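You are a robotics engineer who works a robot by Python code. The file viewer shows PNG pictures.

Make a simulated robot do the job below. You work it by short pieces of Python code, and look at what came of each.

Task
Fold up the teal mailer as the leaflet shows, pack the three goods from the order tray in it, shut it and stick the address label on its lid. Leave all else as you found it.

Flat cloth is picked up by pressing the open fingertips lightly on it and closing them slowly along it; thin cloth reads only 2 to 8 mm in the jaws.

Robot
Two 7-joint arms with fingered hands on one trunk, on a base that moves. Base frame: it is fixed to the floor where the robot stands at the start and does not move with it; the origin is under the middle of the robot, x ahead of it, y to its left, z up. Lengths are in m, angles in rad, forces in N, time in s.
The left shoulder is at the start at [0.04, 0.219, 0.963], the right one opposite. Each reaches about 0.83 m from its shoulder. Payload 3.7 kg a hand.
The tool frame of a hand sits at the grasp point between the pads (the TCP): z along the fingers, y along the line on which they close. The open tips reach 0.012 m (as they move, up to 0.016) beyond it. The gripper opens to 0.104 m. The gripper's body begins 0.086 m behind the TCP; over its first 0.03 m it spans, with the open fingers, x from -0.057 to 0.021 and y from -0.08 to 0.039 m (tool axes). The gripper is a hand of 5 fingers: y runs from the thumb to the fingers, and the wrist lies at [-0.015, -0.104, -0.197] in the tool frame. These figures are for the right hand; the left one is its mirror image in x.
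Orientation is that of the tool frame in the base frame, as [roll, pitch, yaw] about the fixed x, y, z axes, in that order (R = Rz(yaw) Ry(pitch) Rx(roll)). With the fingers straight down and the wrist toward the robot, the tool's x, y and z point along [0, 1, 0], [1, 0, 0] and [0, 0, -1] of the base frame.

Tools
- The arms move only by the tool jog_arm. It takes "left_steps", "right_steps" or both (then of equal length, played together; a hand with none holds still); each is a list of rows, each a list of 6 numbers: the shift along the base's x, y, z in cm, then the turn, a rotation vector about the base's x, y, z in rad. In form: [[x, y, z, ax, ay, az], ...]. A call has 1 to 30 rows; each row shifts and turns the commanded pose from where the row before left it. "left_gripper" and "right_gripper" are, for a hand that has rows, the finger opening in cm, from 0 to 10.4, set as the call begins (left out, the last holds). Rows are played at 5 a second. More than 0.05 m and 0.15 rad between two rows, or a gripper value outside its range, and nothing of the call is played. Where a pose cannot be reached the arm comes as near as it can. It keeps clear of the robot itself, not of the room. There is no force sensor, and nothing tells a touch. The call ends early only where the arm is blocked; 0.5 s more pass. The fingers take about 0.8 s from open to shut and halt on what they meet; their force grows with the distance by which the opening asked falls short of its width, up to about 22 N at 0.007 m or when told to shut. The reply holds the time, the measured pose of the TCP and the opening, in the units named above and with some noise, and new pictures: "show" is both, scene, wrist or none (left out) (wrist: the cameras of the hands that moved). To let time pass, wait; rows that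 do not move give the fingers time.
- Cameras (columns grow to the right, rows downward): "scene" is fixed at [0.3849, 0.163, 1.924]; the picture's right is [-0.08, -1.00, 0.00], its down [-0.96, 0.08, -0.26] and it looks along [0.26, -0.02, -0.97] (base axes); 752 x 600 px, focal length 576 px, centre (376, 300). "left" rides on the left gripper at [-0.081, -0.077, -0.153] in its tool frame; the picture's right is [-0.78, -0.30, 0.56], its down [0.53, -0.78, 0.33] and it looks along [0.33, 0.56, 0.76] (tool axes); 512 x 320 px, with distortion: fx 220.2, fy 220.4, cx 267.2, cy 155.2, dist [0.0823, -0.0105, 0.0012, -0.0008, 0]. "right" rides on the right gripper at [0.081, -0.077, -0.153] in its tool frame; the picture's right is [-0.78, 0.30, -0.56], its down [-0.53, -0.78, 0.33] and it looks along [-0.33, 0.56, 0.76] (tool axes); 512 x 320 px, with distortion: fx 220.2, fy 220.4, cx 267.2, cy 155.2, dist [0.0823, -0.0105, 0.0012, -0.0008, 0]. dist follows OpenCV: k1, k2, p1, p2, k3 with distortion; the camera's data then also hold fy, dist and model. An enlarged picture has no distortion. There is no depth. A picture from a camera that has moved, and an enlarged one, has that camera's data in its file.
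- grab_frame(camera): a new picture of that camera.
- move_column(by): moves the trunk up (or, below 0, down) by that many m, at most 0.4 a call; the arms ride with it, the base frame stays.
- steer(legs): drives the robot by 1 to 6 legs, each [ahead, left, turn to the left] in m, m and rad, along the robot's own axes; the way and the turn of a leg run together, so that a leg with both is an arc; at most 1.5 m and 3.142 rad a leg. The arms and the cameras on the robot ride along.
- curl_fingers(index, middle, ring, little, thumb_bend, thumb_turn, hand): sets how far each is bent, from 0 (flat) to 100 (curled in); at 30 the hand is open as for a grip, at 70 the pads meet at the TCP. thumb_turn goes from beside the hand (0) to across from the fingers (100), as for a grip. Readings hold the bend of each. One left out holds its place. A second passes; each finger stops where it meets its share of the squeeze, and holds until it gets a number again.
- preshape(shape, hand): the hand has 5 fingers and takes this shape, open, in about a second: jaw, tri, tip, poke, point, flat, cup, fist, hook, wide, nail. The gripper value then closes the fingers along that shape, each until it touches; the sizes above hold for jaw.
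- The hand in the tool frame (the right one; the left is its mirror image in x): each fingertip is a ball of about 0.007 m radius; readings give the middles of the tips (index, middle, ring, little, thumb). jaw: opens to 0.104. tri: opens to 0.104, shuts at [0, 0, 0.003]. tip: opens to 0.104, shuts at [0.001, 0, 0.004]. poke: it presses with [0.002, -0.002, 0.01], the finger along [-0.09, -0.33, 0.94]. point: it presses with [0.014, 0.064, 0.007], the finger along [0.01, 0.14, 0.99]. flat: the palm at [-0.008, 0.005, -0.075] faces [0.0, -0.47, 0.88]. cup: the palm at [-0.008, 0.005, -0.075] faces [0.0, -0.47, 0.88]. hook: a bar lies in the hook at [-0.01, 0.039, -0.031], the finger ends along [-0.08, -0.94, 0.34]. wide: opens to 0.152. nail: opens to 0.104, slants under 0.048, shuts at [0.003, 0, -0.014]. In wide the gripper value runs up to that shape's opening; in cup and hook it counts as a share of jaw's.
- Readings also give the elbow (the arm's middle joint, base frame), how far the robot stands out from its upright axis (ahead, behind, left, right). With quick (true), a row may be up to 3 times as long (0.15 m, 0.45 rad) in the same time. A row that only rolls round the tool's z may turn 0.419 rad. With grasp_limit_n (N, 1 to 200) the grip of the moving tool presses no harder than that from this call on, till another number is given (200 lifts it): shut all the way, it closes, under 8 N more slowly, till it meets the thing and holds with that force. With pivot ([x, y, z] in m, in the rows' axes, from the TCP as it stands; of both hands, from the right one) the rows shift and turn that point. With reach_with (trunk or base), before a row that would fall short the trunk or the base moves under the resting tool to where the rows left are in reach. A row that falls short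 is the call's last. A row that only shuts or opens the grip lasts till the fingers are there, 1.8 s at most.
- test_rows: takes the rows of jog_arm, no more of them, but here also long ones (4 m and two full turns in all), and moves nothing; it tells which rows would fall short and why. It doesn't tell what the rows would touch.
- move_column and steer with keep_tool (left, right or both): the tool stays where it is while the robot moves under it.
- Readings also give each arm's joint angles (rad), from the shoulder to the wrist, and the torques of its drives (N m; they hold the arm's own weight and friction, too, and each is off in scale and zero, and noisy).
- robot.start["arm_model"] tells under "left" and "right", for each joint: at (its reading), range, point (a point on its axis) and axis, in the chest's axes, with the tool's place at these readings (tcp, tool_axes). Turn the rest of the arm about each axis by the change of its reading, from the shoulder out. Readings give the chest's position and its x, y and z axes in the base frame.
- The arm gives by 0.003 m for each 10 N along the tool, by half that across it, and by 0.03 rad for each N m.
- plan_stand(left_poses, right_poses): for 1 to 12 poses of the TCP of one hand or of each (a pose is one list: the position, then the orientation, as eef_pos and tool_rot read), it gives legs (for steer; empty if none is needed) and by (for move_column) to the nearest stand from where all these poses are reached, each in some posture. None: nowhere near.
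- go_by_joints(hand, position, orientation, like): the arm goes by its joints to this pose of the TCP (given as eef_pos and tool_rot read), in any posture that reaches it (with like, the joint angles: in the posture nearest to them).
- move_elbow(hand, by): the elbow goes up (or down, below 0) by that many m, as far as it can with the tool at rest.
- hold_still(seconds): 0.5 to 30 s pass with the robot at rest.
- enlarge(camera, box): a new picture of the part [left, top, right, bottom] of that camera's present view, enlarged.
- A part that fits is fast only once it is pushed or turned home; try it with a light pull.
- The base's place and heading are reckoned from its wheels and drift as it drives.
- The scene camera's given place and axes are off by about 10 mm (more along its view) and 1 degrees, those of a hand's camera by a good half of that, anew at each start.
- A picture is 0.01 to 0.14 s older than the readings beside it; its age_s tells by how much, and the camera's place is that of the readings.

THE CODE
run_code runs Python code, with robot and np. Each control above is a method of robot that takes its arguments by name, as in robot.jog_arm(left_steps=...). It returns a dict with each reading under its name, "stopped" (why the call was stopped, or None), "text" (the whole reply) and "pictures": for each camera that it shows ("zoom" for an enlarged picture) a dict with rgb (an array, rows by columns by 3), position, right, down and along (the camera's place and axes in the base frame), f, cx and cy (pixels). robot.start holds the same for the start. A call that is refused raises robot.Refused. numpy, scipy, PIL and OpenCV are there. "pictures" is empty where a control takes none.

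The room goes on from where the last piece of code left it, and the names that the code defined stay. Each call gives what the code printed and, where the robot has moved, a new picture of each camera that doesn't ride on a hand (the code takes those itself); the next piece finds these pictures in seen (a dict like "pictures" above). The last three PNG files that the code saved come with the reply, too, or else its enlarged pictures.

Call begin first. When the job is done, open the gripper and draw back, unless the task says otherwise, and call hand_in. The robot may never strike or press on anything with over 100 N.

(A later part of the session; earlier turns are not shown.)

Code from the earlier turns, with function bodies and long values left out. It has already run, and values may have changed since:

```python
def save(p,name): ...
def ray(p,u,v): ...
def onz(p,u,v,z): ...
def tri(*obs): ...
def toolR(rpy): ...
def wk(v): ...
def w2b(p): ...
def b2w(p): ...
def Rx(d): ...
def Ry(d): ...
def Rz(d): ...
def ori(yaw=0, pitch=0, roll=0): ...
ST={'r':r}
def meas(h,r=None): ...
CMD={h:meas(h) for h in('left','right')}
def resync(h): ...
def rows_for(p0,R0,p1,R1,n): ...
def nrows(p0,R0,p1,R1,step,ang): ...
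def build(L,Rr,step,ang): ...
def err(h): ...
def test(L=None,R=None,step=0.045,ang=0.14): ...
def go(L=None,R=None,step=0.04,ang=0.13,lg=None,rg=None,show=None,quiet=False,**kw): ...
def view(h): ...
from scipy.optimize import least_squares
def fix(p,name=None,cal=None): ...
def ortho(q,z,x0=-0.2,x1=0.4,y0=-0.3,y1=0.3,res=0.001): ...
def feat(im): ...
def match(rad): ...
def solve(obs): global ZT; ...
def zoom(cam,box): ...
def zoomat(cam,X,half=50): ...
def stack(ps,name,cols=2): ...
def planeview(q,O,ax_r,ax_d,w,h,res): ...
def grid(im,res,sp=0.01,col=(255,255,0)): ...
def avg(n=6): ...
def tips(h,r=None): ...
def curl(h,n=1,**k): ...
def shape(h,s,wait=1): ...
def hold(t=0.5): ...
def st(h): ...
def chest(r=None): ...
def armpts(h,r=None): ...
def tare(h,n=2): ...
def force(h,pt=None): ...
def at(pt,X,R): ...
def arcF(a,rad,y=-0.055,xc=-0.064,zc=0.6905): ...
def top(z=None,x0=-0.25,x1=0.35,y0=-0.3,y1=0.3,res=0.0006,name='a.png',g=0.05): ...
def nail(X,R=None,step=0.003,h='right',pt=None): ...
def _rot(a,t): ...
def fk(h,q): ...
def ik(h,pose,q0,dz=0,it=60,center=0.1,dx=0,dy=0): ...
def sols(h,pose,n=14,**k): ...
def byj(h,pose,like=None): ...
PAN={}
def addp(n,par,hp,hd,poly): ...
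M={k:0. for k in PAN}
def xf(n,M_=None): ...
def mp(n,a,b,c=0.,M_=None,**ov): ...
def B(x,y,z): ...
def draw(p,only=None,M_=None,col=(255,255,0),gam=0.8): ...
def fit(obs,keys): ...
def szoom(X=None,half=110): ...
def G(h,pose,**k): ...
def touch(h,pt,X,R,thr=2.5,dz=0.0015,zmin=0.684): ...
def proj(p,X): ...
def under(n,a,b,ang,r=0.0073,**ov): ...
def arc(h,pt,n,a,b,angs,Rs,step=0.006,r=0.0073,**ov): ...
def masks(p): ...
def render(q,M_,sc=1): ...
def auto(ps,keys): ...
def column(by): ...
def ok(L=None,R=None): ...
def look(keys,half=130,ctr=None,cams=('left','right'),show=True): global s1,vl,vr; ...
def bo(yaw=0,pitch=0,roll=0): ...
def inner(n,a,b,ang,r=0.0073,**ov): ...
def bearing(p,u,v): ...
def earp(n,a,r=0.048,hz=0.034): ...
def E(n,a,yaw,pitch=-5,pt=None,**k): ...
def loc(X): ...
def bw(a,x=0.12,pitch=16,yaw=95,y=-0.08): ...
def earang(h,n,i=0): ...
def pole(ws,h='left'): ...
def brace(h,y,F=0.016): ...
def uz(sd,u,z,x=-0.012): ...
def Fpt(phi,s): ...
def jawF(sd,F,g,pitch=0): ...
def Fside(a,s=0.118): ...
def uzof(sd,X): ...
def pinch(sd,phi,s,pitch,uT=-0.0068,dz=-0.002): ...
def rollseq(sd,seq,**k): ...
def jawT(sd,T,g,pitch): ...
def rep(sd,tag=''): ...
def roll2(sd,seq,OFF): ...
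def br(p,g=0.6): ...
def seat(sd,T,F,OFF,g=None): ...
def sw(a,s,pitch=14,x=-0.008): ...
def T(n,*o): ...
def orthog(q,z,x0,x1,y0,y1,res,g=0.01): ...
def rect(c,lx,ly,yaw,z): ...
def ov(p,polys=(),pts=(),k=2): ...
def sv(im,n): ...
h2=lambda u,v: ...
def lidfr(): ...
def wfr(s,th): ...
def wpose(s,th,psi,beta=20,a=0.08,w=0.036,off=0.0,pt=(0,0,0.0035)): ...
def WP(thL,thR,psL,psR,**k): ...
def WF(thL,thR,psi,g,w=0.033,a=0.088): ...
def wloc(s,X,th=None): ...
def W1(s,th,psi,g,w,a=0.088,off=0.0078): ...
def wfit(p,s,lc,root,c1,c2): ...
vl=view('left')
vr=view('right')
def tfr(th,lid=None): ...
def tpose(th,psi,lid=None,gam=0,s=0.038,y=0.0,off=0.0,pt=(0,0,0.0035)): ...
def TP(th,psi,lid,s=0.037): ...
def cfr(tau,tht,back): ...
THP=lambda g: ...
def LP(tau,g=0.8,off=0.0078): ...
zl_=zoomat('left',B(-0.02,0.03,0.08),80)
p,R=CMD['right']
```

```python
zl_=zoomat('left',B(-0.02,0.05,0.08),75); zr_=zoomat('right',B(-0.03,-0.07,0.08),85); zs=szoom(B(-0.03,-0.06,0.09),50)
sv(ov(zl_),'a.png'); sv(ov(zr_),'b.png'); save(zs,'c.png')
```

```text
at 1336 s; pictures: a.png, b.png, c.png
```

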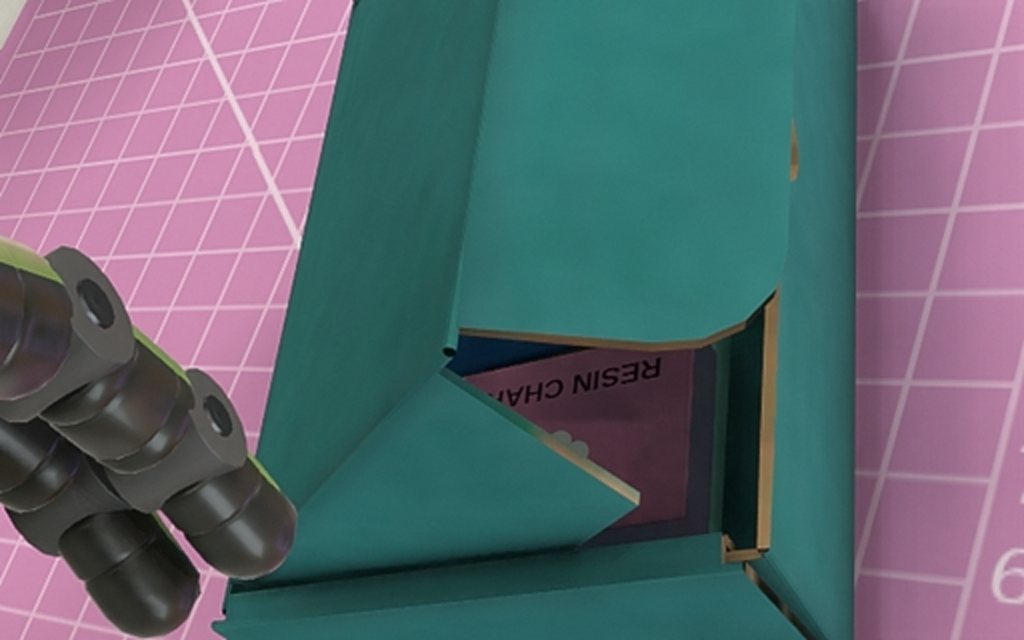

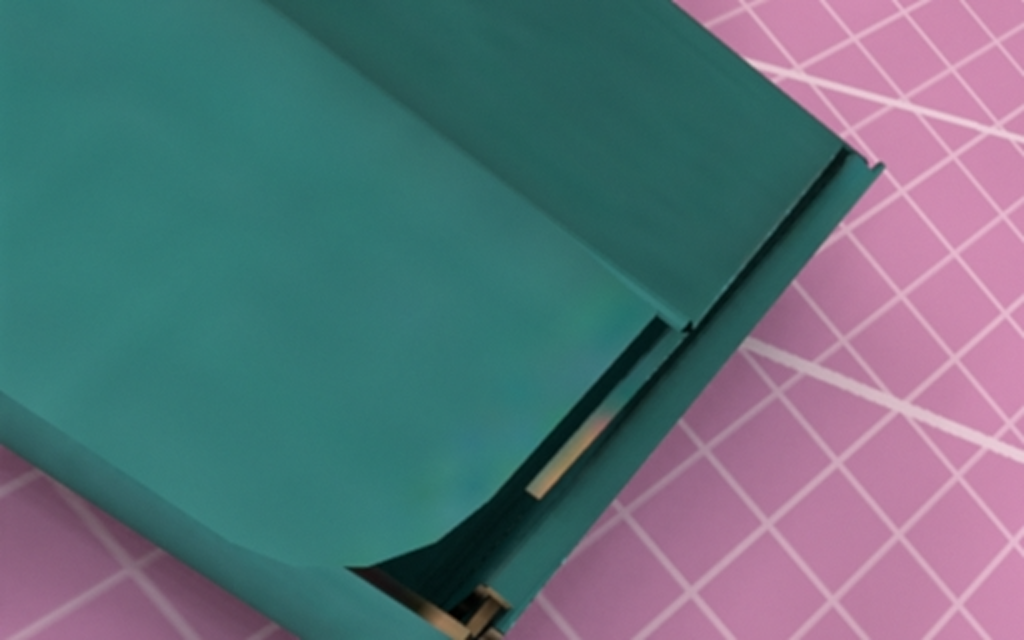

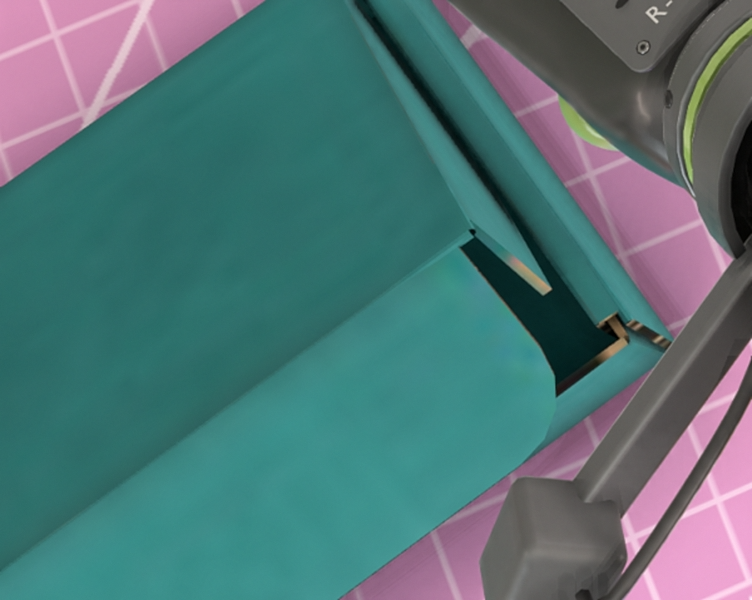

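```python
print(PAN['front']['poly'][:,:2].tolist()); print(PAN['back']['poly'][:,:2].tolist()); print(PAN['sL']['poly'][:,:2].tolist()); print(PAN['tL']['poly'][:,:2].tolist())
xf=PAN['front']['poly'][:,0].min(); yf=PAN['front']['poly'][:,1].max()
obs=[(zl_,'lid',(0.26,0.0965),h2(450,351)),(zl_,'tuck',(0.298,0.092),h2(700,345)),(zl_,'tuck',(0.311,0.087),h2(748,324)),(zl_,'wL',(0.234,0.1505),h2(638,499)),(zl_,'front',(xf,yf),h2(763,549)),
     (zr_,'lid',(0.26,-0.0965),h2(688,327)),(zr_,'tuck',(0.298,-0.092),h2(490,498)),(zr_,'tuck',(0.311,-0.087),h2(438,541)),(zr_,'wR',(0.234,-0.1505),h2(533,495)),(zr_,'lid',(0.13,-0.0965),h2(846,147)),
     (zs,'lid',(0.26,-0.0965),(473,232)),(zs,'wR',(0.234,-0.1505),(547,292)),(zs,'front',(xf,-yf),(626,342))]
fit(obs,['x','y','yaw','lid','tuck','back','front','wL','wR'])
stack([draw(zl_),draw(zr_)],'a.png'); stack([draw(zs)],'b.png',1)
print('Cr',loc(mp('lid',0.26,0)),'tip',loc(mp('tuck',0.316,0)),'H',loc(mp('lid',0.13,0)),'front top',loc(mp('front',xf,0.05)))
```

```text
[[-0.0665, -0.1045], [-0.1285, -0.1045], [-0.1285, -0.01], [-0.119, 0.0], [-0.1285, 0.01], [-0.1285, 0.1045], [-0.0665, 0.1045]]
[[0.0665, -0.1045], [0.13, -0.1045], [0.13, 0.1045], [0.0665, 0.1045]]
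[[-0.0675, 0.1068], [-0.0675, 0.1705], [0.0675, 0.1705], [0.0675, 0.1068]]
[[-0.064, 0.1705], [-0.064, 0.1765], [0.064, 0.1765], [0.064, 0.1705]]
Traceback (most recent call last):
  File "code167", line 6, in <module>
    fit(obs,['x','y','yaw','lid','tuck','back','front','wL','wR'])
    ~~~^^^^^^^^^^^^^^^^^^^^^^^^^^^^^^^^^^^^^^^^^^^^^^^^^^^^^^^^^^^
  File "code34", line 38, in fit
    s=least_squares(f,[M[k] for k in keys],x_scale=[0.001 if k in'xyz' else 1 for k in keys]); M.update(zip(keys,map(float,s.x))); print({k:round(M[k],4) for k in keys},'res mm',np.round(s.fun,1))
  File "code34", line 37, in f
    M_={**M,**dict(zip(keys,x))}; return np.concatenate([(proj(q,mp(o[1],*o[2],M_=M_))[0]-o[3])/q['f']*np.linalg.norm(q['position']-B(0,0,0))*1000 for q,o in zip(qs,obs)])
                                                                 ~~^^^^^^^^^^^^^^^^^^
  File "code34", line 24, in mp
    R,t=xf(n,{**(M_ or M),**ov}); return R@np.array([a,b,c])+t
        ~~^^^^^^^^^^^^^^^^^^^^^^
TypeError: 'numpy.float64' object is not callable
at 1336 s; pictures: none, as the robot has not moved
```

```python
import linecache
found=None
for i in range(1,170):
    L_=linecache.getlines(f'code{i}')
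    for j,l_ in enumerate(L_):
        if l_.startswith('def xf('):
            k=j+1
            while k<len(L_) and L_[k].startswith(' '): k+=1
            found=''.join(L_[j:k])
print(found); exec(found)
fit(obs,['x','y','yaw','lid','tuck','back','front','wL','wR'])
stack([draw(zl_),draw(zr_)],'a.png'); stack([draw(zs)],'b.png',1)
print('Cr',loc(mp('lid',0.26,0)),'tip',loc(mp('tuck',0.316,0)),'H',loc(mp('lid',0.13,0)),'front top',loc(mp('front',-0.1285,0.05)))
```

```text
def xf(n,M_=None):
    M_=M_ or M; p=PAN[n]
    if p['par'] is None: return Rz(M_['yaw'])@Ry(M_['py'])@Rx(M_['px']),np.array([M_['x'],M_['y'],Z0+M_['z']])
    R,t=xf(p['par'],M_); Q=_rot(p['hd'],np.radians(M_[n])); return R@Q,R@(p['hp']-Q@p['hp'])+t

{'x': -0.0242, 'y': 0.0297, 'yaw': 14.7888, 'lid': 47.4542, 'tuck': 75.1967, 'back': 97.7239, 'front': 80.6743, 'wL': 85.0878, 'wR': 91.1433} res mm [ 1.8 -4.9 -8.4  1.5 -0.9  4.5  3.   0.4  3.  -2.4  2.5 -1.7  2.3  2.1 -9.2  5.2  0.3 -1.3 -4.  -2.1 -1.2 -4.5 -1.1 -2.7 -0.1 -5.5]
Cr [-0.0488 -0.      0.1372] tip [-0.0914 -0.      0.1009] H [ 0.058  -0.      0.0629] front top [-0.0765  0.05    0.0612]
at 1336 s; pictures: a.png, b.png
```

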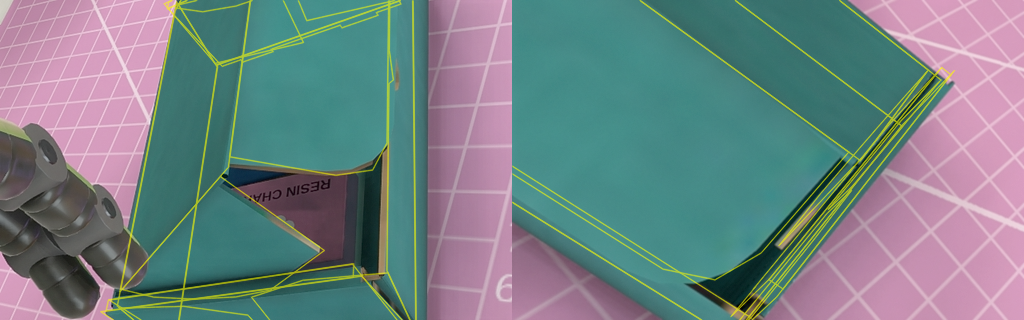

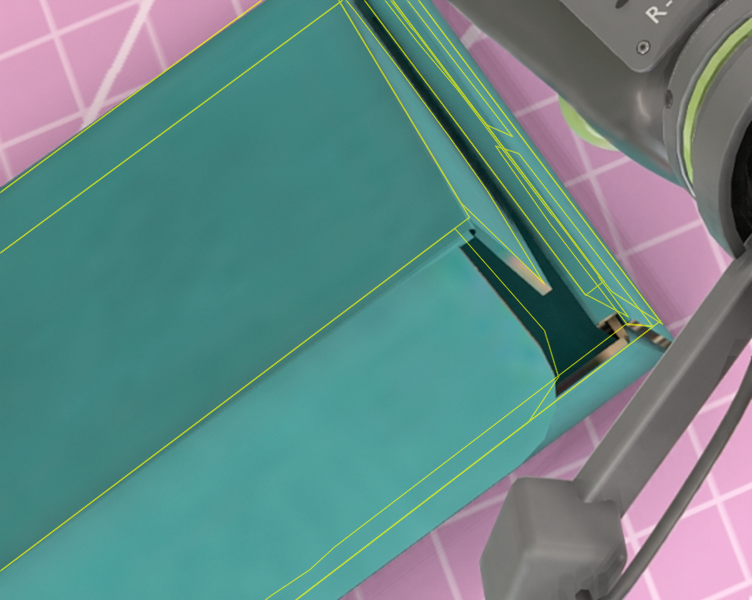

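```python
M.update(x=-0.0303,y=0.0280,yaw=13.6,back=92,lid=53,tuck=68,front=88,wL=90,wR=90)
o2=[o for o in obs if o[1]!='tuck']
fit(o2,['x','y','yaw','lid','back','front','wL','wR'])
def edgefit(items,key):
    def f(x):
        r=[]
        for p,pan,a,b,uv in items:
            q=fix(p); A=proj(q,mp(pan,*a,**{key:x[0]}))[0]; Bq=proj(q,mp(pan,*b,**{key:x[0]}))[0]; t=(Bq-A)/np.linalg.norm(Bq-A); v=np.array(uv)-A; r.append((t[0]*v[1]-t[1]*v[0])/q['f']*np.linalg.norm(q['position']-B(0,0,0))*1000)
        return r
    s=least_squares(f,[M[key]]); print(key,s.x,np.round(s.fun,1)); return s.x[0]
for it in [(zl_,'tuck',(0.316,-0.07),(0.316,0.07),h2(793,60)),(zr_,'tuck',(0.316,-0.07),(0.316,0.07),h2(100,458)),(zs,'tuck',(0.316,-0.07),(0.316,0.07),(430,535)),(zl_,'tuck',(0.26,0.092),(0.298,0.092),h2(650,343))]: edgefit([it],'tuck')
stack([draw(zl_),draw(zr_)],'a.png'); stack([draw(zs)],'b.png',1)
print('Cr',loc(mp('lid',0.26,0)),'tip',loc(mp('tuck',0.316,0)),'H',loc(mp('lid',0.13,0)),'front top',loc(mp('front',-0.1285,0.05)))
```

```text
{'x': -0.0295, 'y': 0.0281, 'yaw': 13.3612, 'lid': 55.7155, 'back': 90.7616, 'front': 84.7644, 'wL': 88.6706, 'wR': 89.9358} res mm [-0.9 -1.2 -1.2 -0.1  0.4 -0.4 -2.1  1.1 -1.3  0.5 -2.2 -1.  -0.2 -1.8 -0.1 -2.   0.7 -1.3]
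tuck [55.3629] [-0.7]
tuck [62.0236] [-0.]
tuck [46.8653] [-1.1]
tuck [63.0001] [0.]
Cr [-0.0427  0.      0.1353] tip [-0.0889  0.      0.1036] H [0.0657 0.     0.0635] front top [-0.0722  0.05    0.0617]
at 1336 s; pictures: a.png, b.png
```

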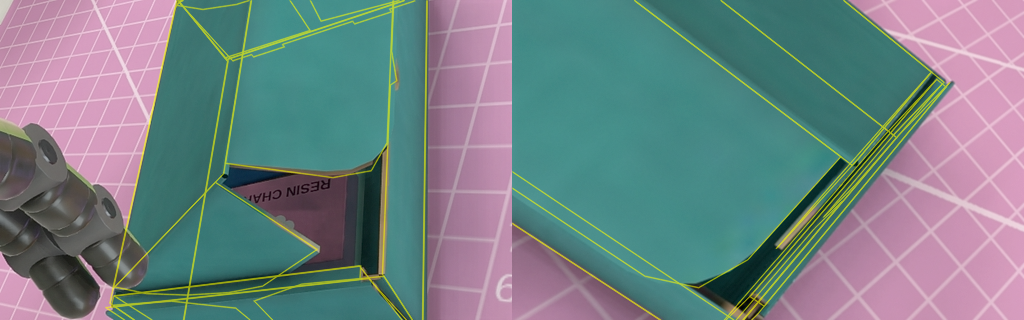

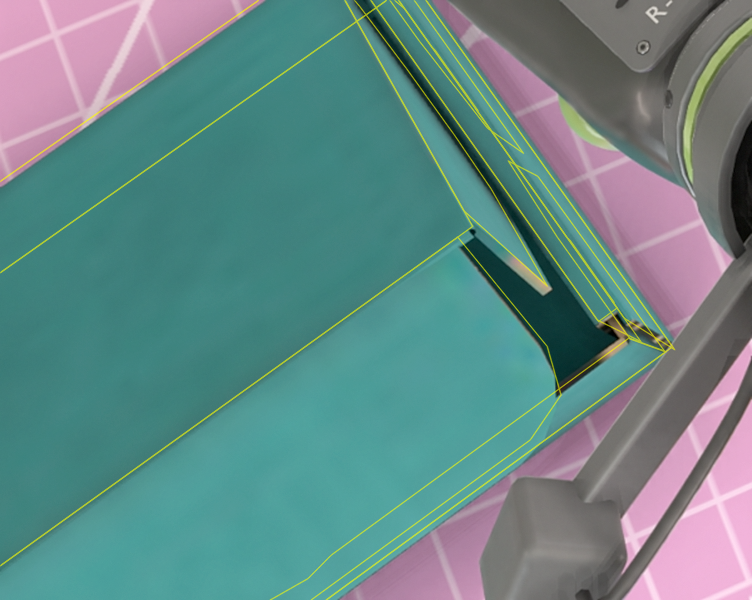

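```python
M.update(tuck=62,front=86,back=91.3,lid=54.8,x=-0.030,yaw=13.5,wL=90,wR=90)
IXS=np.array([-0.0085,0.007,0.004])
def BL(x,z=0.035,yaw=-100,pit=32): return at(IXS,B(x,0.0,z),bo(yaw,pit))
GT=4.1
def TH2(x,z,pit): return at(THP(GT),B(x,0,z),bo(0,pit))
def thxz(phi,tht,s,hx):
    a=np.radians(tht-phi); f=np.radians(phi)
    return hx-0.13*np.cos(f)-s*np.cos(a)-0.0078*np.sin(a), 0.0635+0.13*np.sin(f)-s*np.sin(a)+0.0078*np.cos(a)
for a in[(34,62,0.038,0.065),(31,70,0.037,0.066),(29,82,0.036,0.067),(28,95,0.034,0.068),(27,105,0.033,0.069),(18,101,0.033,0.069)]: print(a,np.round(thxz(*a),4))
for dz in (0,-0.04,-0.08):
    for yaw,pit in((-100,32),(-100,45),(-92,32)):
        q,e,m,el=ik('left',BL(0.075,yaw=yaw,pit=pit),ST['r']['left_joint angles'],dz=dz); print(dz,yaw,pit,round(e,4),round(m,2),np.round(q,2),np.round(el,2))
    for a in[(-0.078,0.125,10),(-0.058,0.08,30),(-0.082,0.04,30)]:
        q,e,m,el=ik('right',TH2(*a),ST['r']['right_joint angles'],dz=dz); print('   R',round(e,4),round(m,2),np.round(q,2))
```

```text
(34, 62, 0.038, 0.065) [-0.08    0.1252]
(31, 70, 0.037, 0.066) [-0.0791  0.1132]
(29, 82, 0.036, 0.067) [-0.0746  0.1025]
(28, 95, 0.034, 0.068) [-0.0672  0.0963]
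(27, 105, 0.033, 0.069) [-0.0613  0.0919]
(18, 101, 0.033, 0.069) [-0.0664  0.0719]
0 -100 32 0.0 0.45 [ 0.81  0.23 -0.71  0.49  1.98 -1.28 -1.89] [-0.21  0.26  0.97]
0 -100 45 0.0201 0.0 [ 0.91  0.11 -0.53  0.03  2.04 -1.53 -2.2 ] [-0.19  0.23  0.99]
0 -92 32 0.0 0.73 [ 0.67  0.33 -0.69  0.79  1.98 -1.08 -1.73] [-0.24  0.3   0.94]
   R 0.0 0.48 [ 0.72  0.32 -1.34  2.03  0.03 -1.52  1.18]
   R 0.0 0.6 [ 0.34  0.32 -1.21  1.91 -0.62 -1.14  1.19]
   R 0.0 0.67 [ 0.24  0.33 -1.22  1.85 -0.75 -1.06  1.28]
-0.04 -100 32 0.0 0.73 [ 0.78  0.34 -0.76  0.77  2.01 -1.22 -1.71] [-0.22  0.3   0.93]
-0.04 -100 45 0.0 0.34 [ 0.82  0.2  -0.52  0.38  2.02 -1.46 -1.99] [-0.21  0.26  0.93]
-0.04 -92 32 0.0 0.82 [ 0.67  0.42 -0.74  0.99  1.98 -1.03 -1.58] [-0.25  0.32  0.91]
   R 0.0 0.4 [ 0.93  0.33 -1.44  2.1   0.19 -1.6   1.31]
   R 0.0 0.5 [ 0.37  0.31 -1.19  2.02 -0.54 -1.23  1.1 ]
   R 0.0 0.54 [ 0.26  0.34 -1.21  1.97 -0.67 -1.15  1.17]
-0.08 -100 32 0.0 0.82 [ 0.79  0.42 -0.78  0.95  2.02 -1.18 -1.57] [-0.23  0.32  0.89]
-0.08 -100 45 0.0 0.64 [ 0.74  0.31 -0.57  0.72  2.08 -1.36 -1.79] [-0.23  0.29  0.88]
-0.08 -92 32 0.0 0.88 [ 0.7   0.49 -0.77  1.13  1.98 -1.   -1.44] [-0.25  0.34  0.88]
   R 0.0 0.36 [ 1.24  0.34 -1.6   2.15  0.41 -1.61  1.52]
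   R 0.0 0.4 [ 0.42  0.29 -1.17  2.11 -0.47 -1.34  1.02]
   R 0.0 0.43 [ 0.3   0.33 -1.18  2.08 -0.59 -1.24  1.07]
at 1336 s; pictures: none, as the robot has not moved
```

```python
column(-0.06)
b1=at(IXS,B(0.06,0.13,0.17),bo(-85,25)); b2=at(IXS,B(0.10,0.03,0.11),bo(-100,32)); b3=BL(0.092); b4=BL(0.081)
pole([b1,b2,b3]); ok(L=[b1,b2,b3,b4])
go(L=[b1,b2,b3],lg=0,step=0.025); go(L=b4,step=0.004); hold(0.5); print(np.round([loc(t) for t in tips('left')[[0,1,4]]],4))
r1=TH2(-0.09,0.165,10); r2=TH2(-0.085,0.135,10)
ok(R=[r1,r2]); go(R=[r1,r2],rg=GT,step=0.025); hold(0.5); print(np.round([loc(t) for t in tips('right')[[0,1,4]]],4))
look(['x','y','yaw'],half=110,ctr=B(0.0,0,0.10)); sv(ov(vl),'c.png')
```

```text
None [0.1403, 0.3551, 1.113] [array([1.4, 1.9, 0.9]), array([ 0.1, -0.1, -3.7])] [1.115, 1.527, -1.339, 2.367, 1.407, -0.6, -0.014] [0.935, 0.88, -1.023, 2.246, 0.628, -1.192, 0.841]
pole dist, joint margin, ik err [(0.073, 0.56, 0.0), (0.075, 0.52, 0.0), (0.109, 0.59, 0.0)]
every row is in reach
left [0.0672 0.0602 0.7291] err [-0.2  2.1  1.2] [-0.2 -0.   0.3] open 0.0002
left [0.0562 0.056  0.7289] err [-0.6  0.4  1. ] [-0.2 -0.   0.3] open 0.0002
[[0.0803 0.0054 0.0329]
 [0.0985 0.0033 0.0331]
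 [0.0896 0.0083 0.033 ]]
every row is in reach
right [-0.0848  0.0144  0.8325] err [ 1.5 -0.2 -3.5] [-0.2 -0.   0.3] open 0.0401
[[-0.0293  0.0083  0.1395]
 [-0.0278 -0.009   0.1399]
 [-0.0853 -0.0013  0.1307]]
{'x': -0.0311, 'y': 0.0293, 'yaw': 13.915}
at 1345 s; pictures: scene, b.png, a.png, c.png
```

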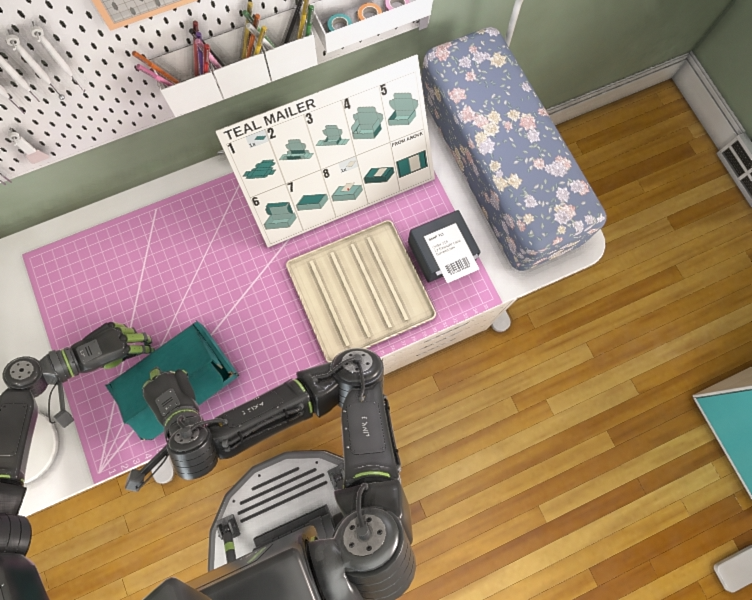

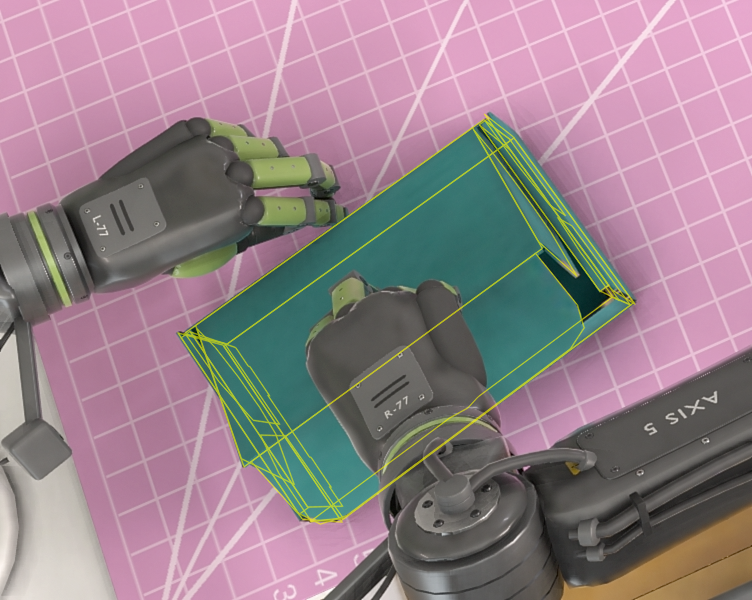

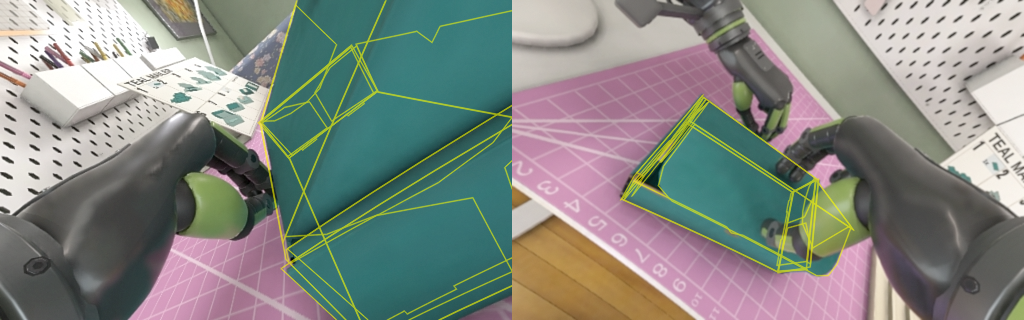

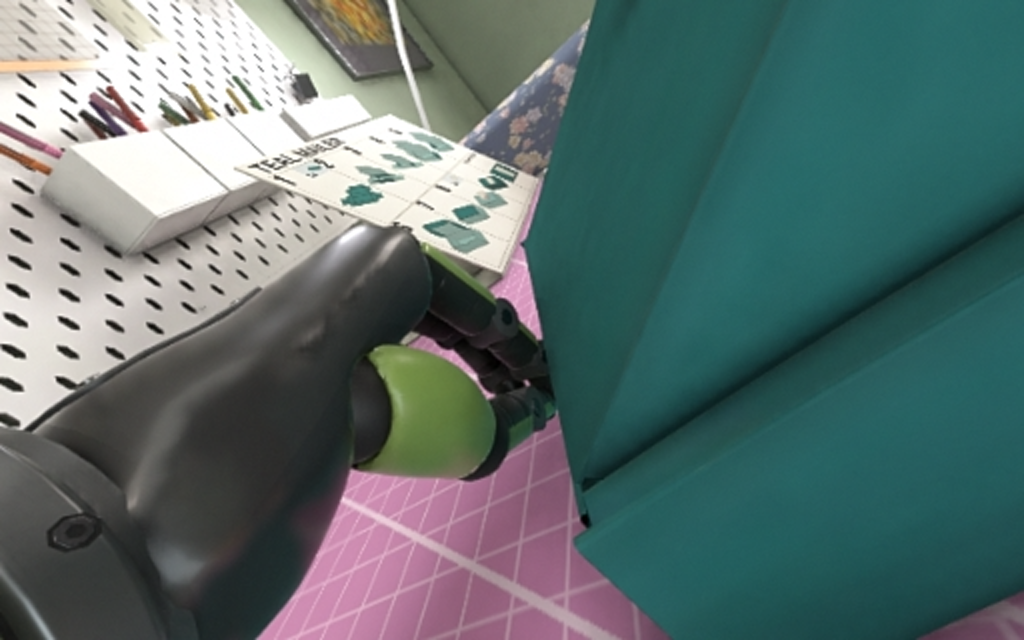

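```python
M.update(x=-0.0305,y=0.0285,yaw=13.6)
s_before=szoom(B(0.0,0,0.06),90)
go(L=BL(0.0725),step=0.002); hold(0.5); print(np.round([loc(t) for t in tips('left')[[0,1,4]]],4))
s_after=szoom(B(0.0,0,0.06),90)
a_=s_before['rgb'].astype(int); b_=s_after['rgb'].astype(int)
sv(np.clip(128+2*(b_-a_),0,255).astype(np.uint8),'c.png')
look(['x','y','yaw'],half=110,ctr=B(0.0,0,0.10),cams=('right',))
```

```text
left [0.0477 0.0551 0.7276] err [-0.3  1.  -0.3] [-0.2  0.   0.3] open 0.0002
[[0.0726 0.006  0.032 ]
 [0.0908 0.0038 0.0322]
 [0.0818 0.0089 0.0321]]
{'x': -0.033, 'y': 0.0278, 'yaw': 13.5558}
at 1347 s; pictures: scene, c.png, b.png, a.png
```

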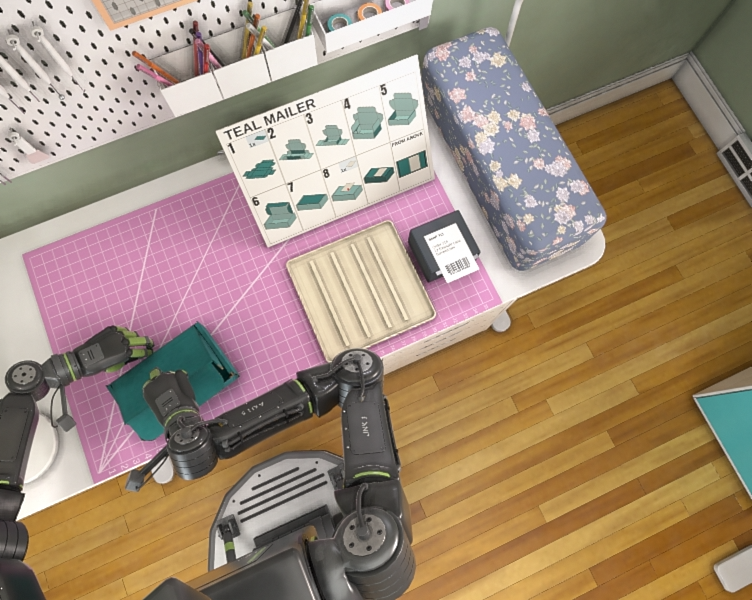

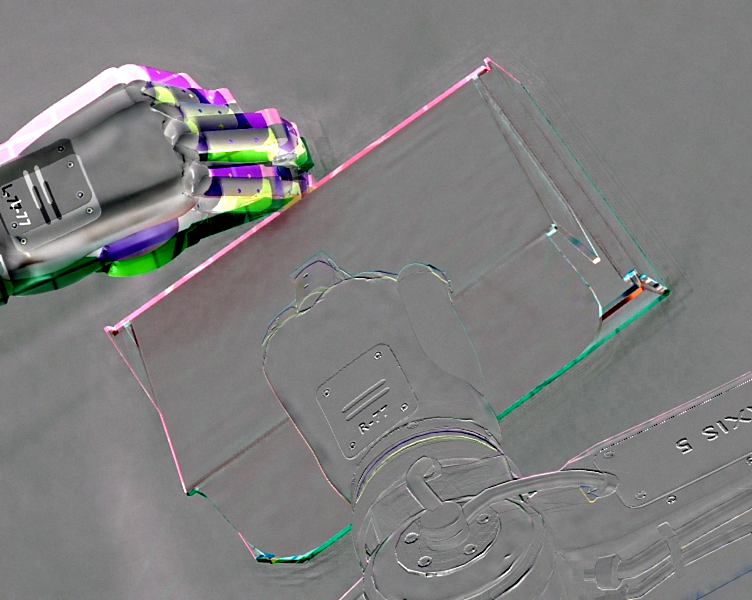

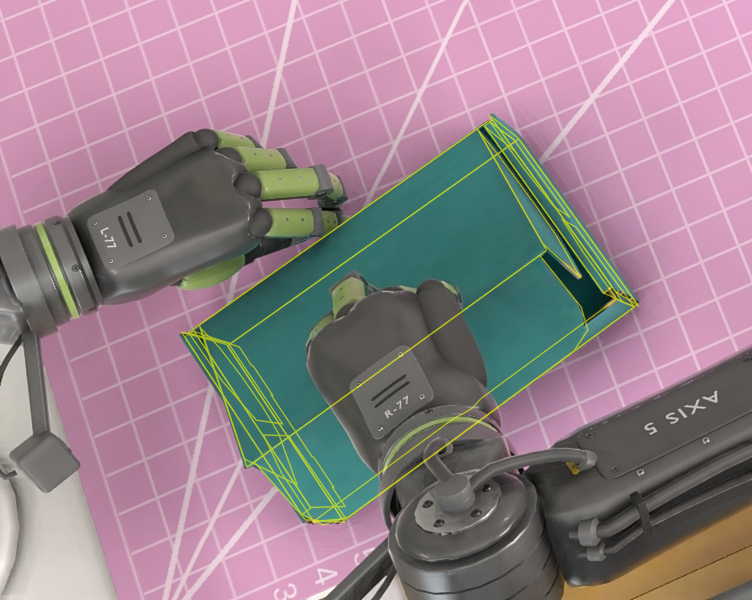

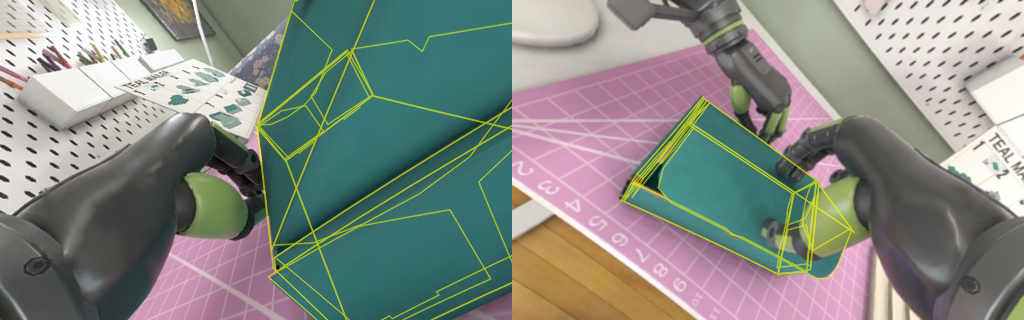

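```python
M['x']=-0.032
ZO=0.0035
go(R=[TH2(-0.080,0.127+ZO,10),TH2(-0.0785,0.115+ZO,14),TH2(-0.073,0.104+ZO,20)],step=0.004)
print(np.round([loc(t) for t in tips('right')[[0,1,4]]],4))
M['tuck']=82; M['lid']=60
s1=szoom(B(0.0,0,0.08),100); vr=view('right'); zr_=zoomat('right',B(-0.055,0.07,0.08),70); zs=szoom(B(-0.04,-0.07,0.08),40)
stack([draw(s1)],'b.png',1); sv(ov(zr_),'a.png'); save(zs,'c.png')
```

```text
right [-0.0796  0.0166  0.8093] err [-1.2 -0.1 -3.8] [-0.2  0.3  0.1] open 0.0424
[[-0.0223  0.0093  0.1212]
 [-0.0209 -0.008   0.1218]
 [-0.0759  0.0003  0.1025]]
at 1349 s; pictures: scene, b.png, a.png, c.png
```

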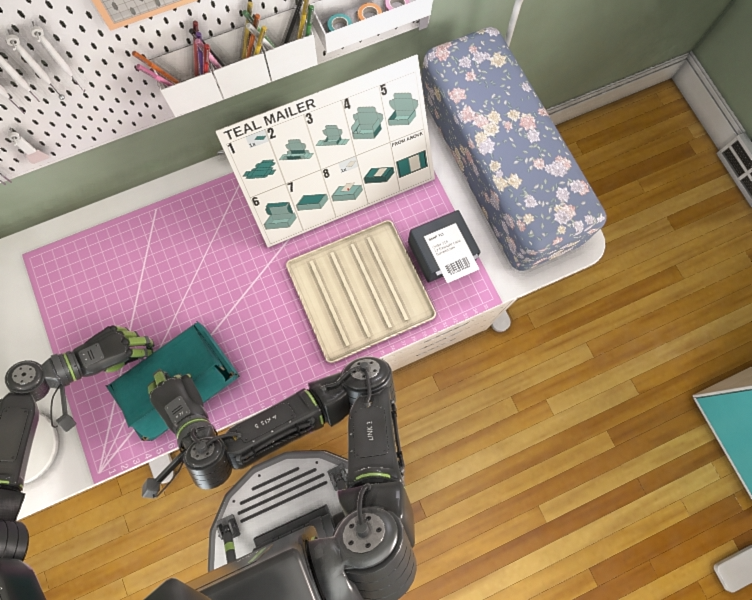

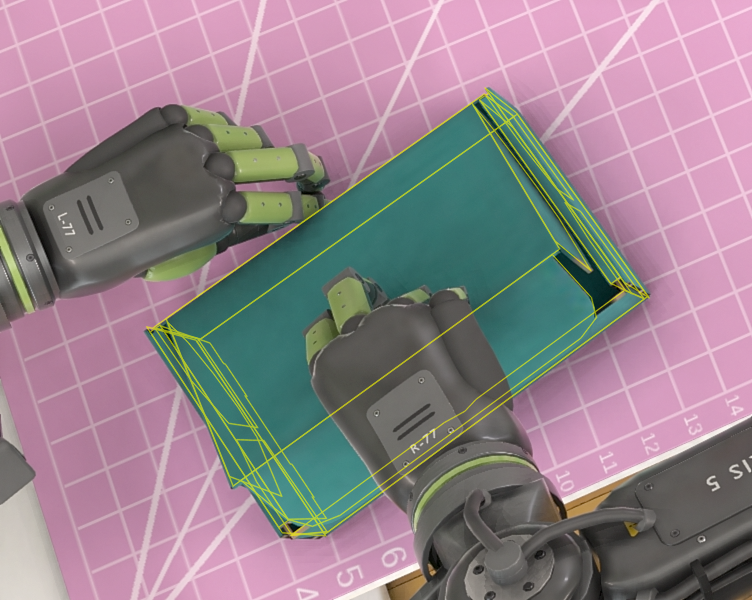

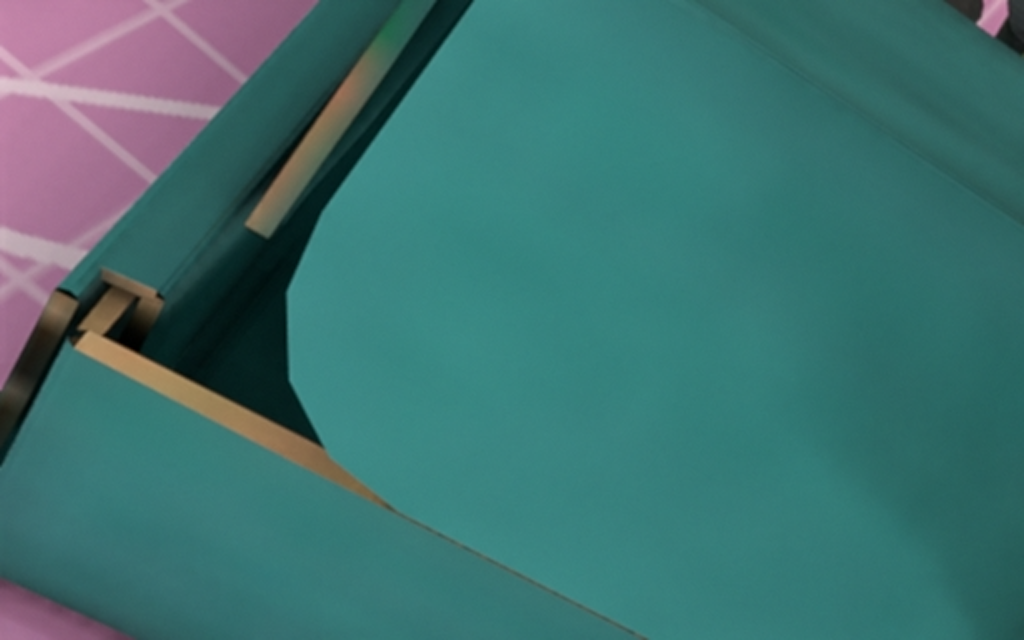

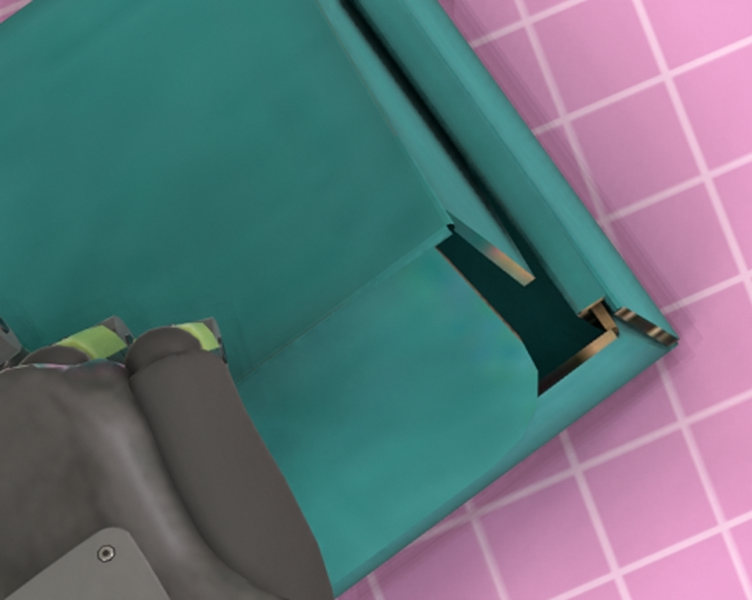

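```python
def edge_xz(items,x0=(-0.07,0.08)):
    def f(x):
        r=[]
        for p,uv in items:
            q=fix(p); A=proj(q,B(x[0],-0.06,x[1]))[0]; Bq=proj(q,B(x[0],0.06,x[1]))[0]; t=(Bq-A)/np.linalg.norm(Bq-A); v=np.array(uv)-A; r.append((t[0]*v[1]-t[1]*v[0])/q['f']*np.linalg.norm(q['position']-B(0,0,0))*1000)
        return r
    s=least_squares(f,x0,x_scale=0.001); return np.round(s.x,4)
tip=edge_xz([(zr_,h2(520,572)),(zs,(400,549))]); wall=edge_xz([(zr_,h2(200,402)),(zs,(580,363))]); cr=edge_xz([(zr_,h2(860,116)),(zs,(380,278))],(-0.045,0.125))
print('tip',tip,'wall',wall,'crease',cr,'len',np.linalg.norm(tip-cr),'dir',np.degrees(np.arctan2(cr[1]-tip[1],cr[0]-tip[0])))
print('model',loc(mp('lid',0.26,0)),loc(mp('tuck',0.316,0)))
```

```text
tip [-0.0902  0.095 ] wall [-0.0753  0.0716] crease [-0.0506  0.1302] len 0.05298301614668611 dir 41.63353933657021
model [-0.049   0.      0.1259] [-0.0824  0.      0.081 ]
at 1349 s; pictures: none, as the robot has not moved
```

```python
W=[(-0.064,0.100,27),(-0.0525,0.096,34),(-0.052,0.095,38),(-0.054,0.084,40),(-0.0565,0.073,40),(-0.0575,0.0725,40),(-0.070,0.072,40),(-0.082,0.071,40),(-0.084,0.066,40),(-0.086,0.052,40),(-0.087,0.041,40),(-0.087,0.036,40)]
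ws=[TH2(x,z+ZO,p) for x,z,p in W]
rows,_=build(None,ws,0.04,0.14); print(len(rows['right']))
ok(R=ws)
go(R=ws,step=0.04,ang=0.14)
print(np.round([loc(t) for t in tips('right')[[0,1,4]]],4))
M['tuck']=86; M['lid']=88
s1=szoom(B(0.0,0,0.06),100); vr=view('right'); zr_=zoomat('right',B(-0.055,0.06,0.06),80); vl=view('left')
save(s1,'b.png'); sv(ov(zr_),'a.png'); sv(ov(vl),'c.png')
```

```text
12
every row is in reach
right [-0.0982  0.0133  0.7496] err [-0.6  1.3 -3.4] [-0.2 -0.1  0.1] open 0.0414
[[-0.0445  0.0105  0.0704]
 [-0.045  -0.0076  0.0714]
 [-0.0888  0.0009  0.0359]]
at 1352 s; pictures: scene, b.png, a.png, c.png
```

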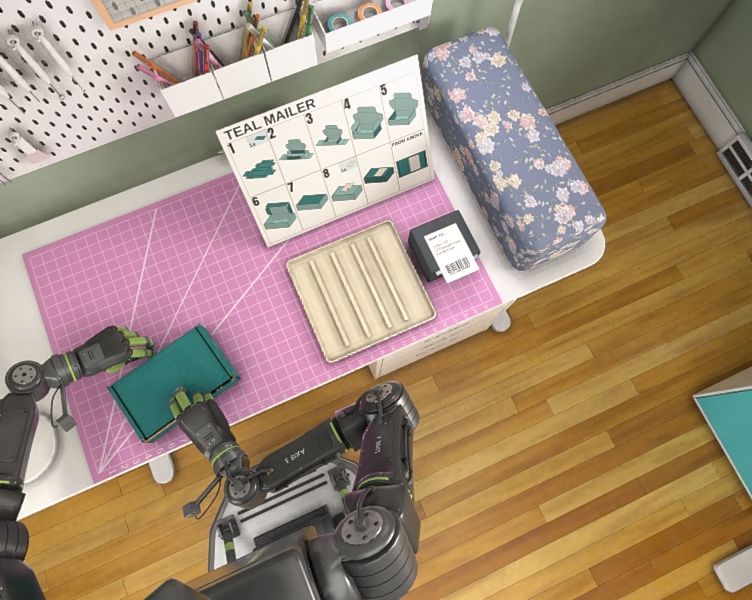

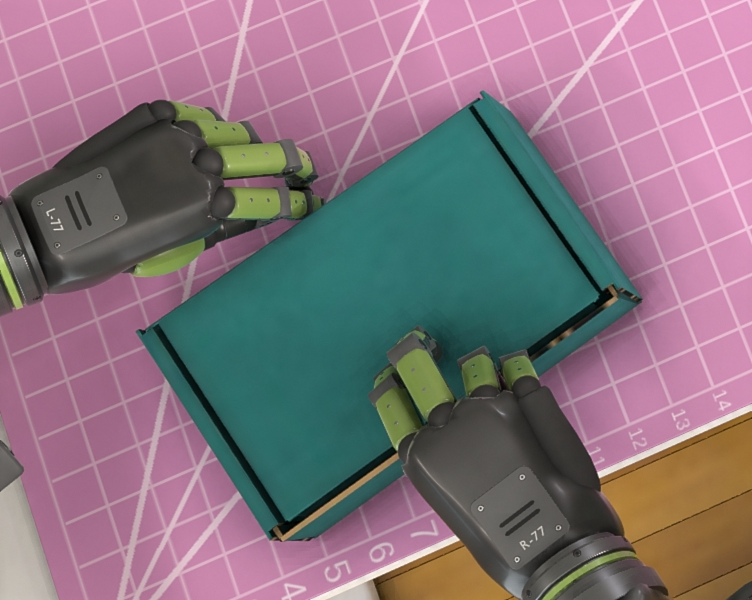

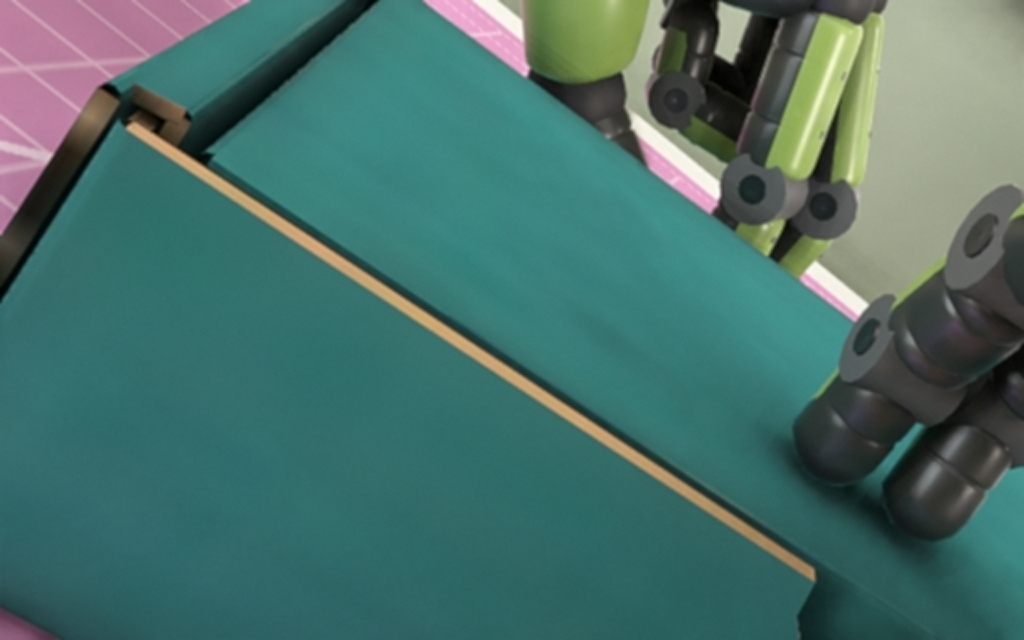

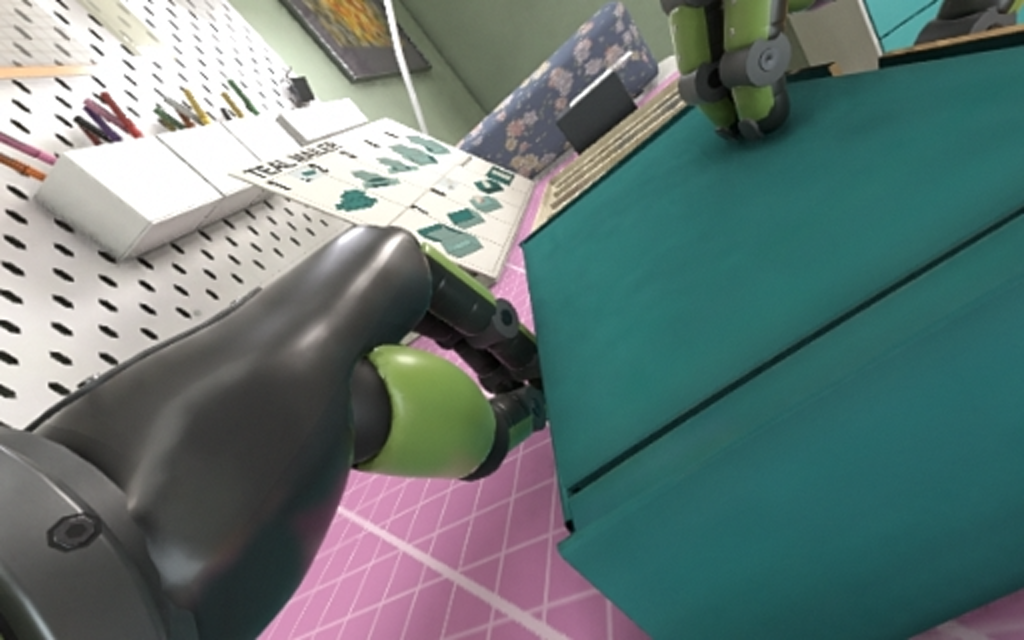

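```python
tare('right')
for z in (0.034,0.032):
    go(R=TH2(-0.087,z+ZO,40),step=0.002,quiet=True); F=force('right'); print(z,F,np.round(loc(tips('right')[0]),4))
    if F[2]>4: break
hold(25); print(force('right'))
z0=zoomat('right',B(-0.055,0.06,0.06),80); sv(ov(z0),'b.png')
go(R=TH2(-0.088,0.045+ZO,40),step=0.002,quiet=True); go(R=TH2(-0.092,0.06+ZO,40),step=0.005); hold(3)
zr_=zoomat('right',B(-0.055,0.06,0.06),80); vl=view('left'); sv(ov(zr_),'a.png'); sv(ov(vl),'c.png')
```

```text
0.034 [ 0.4314 -0.7958  0.593 ] [-0.0434  0.0086  0.0687]
0.032 [ 0.3774 -0.8553  2.9198] [-0.0434  0.0092  0.0672]
[-0.2286 -1.4893  5.0916]
right [-0.1023  0.0115  0.772 ] err [ 0.1  0.6 -5. ] [-0.2  0.   0.2] open 0.0406
at 1385 s; pictures: scene, b.png, a.png, c.png
```

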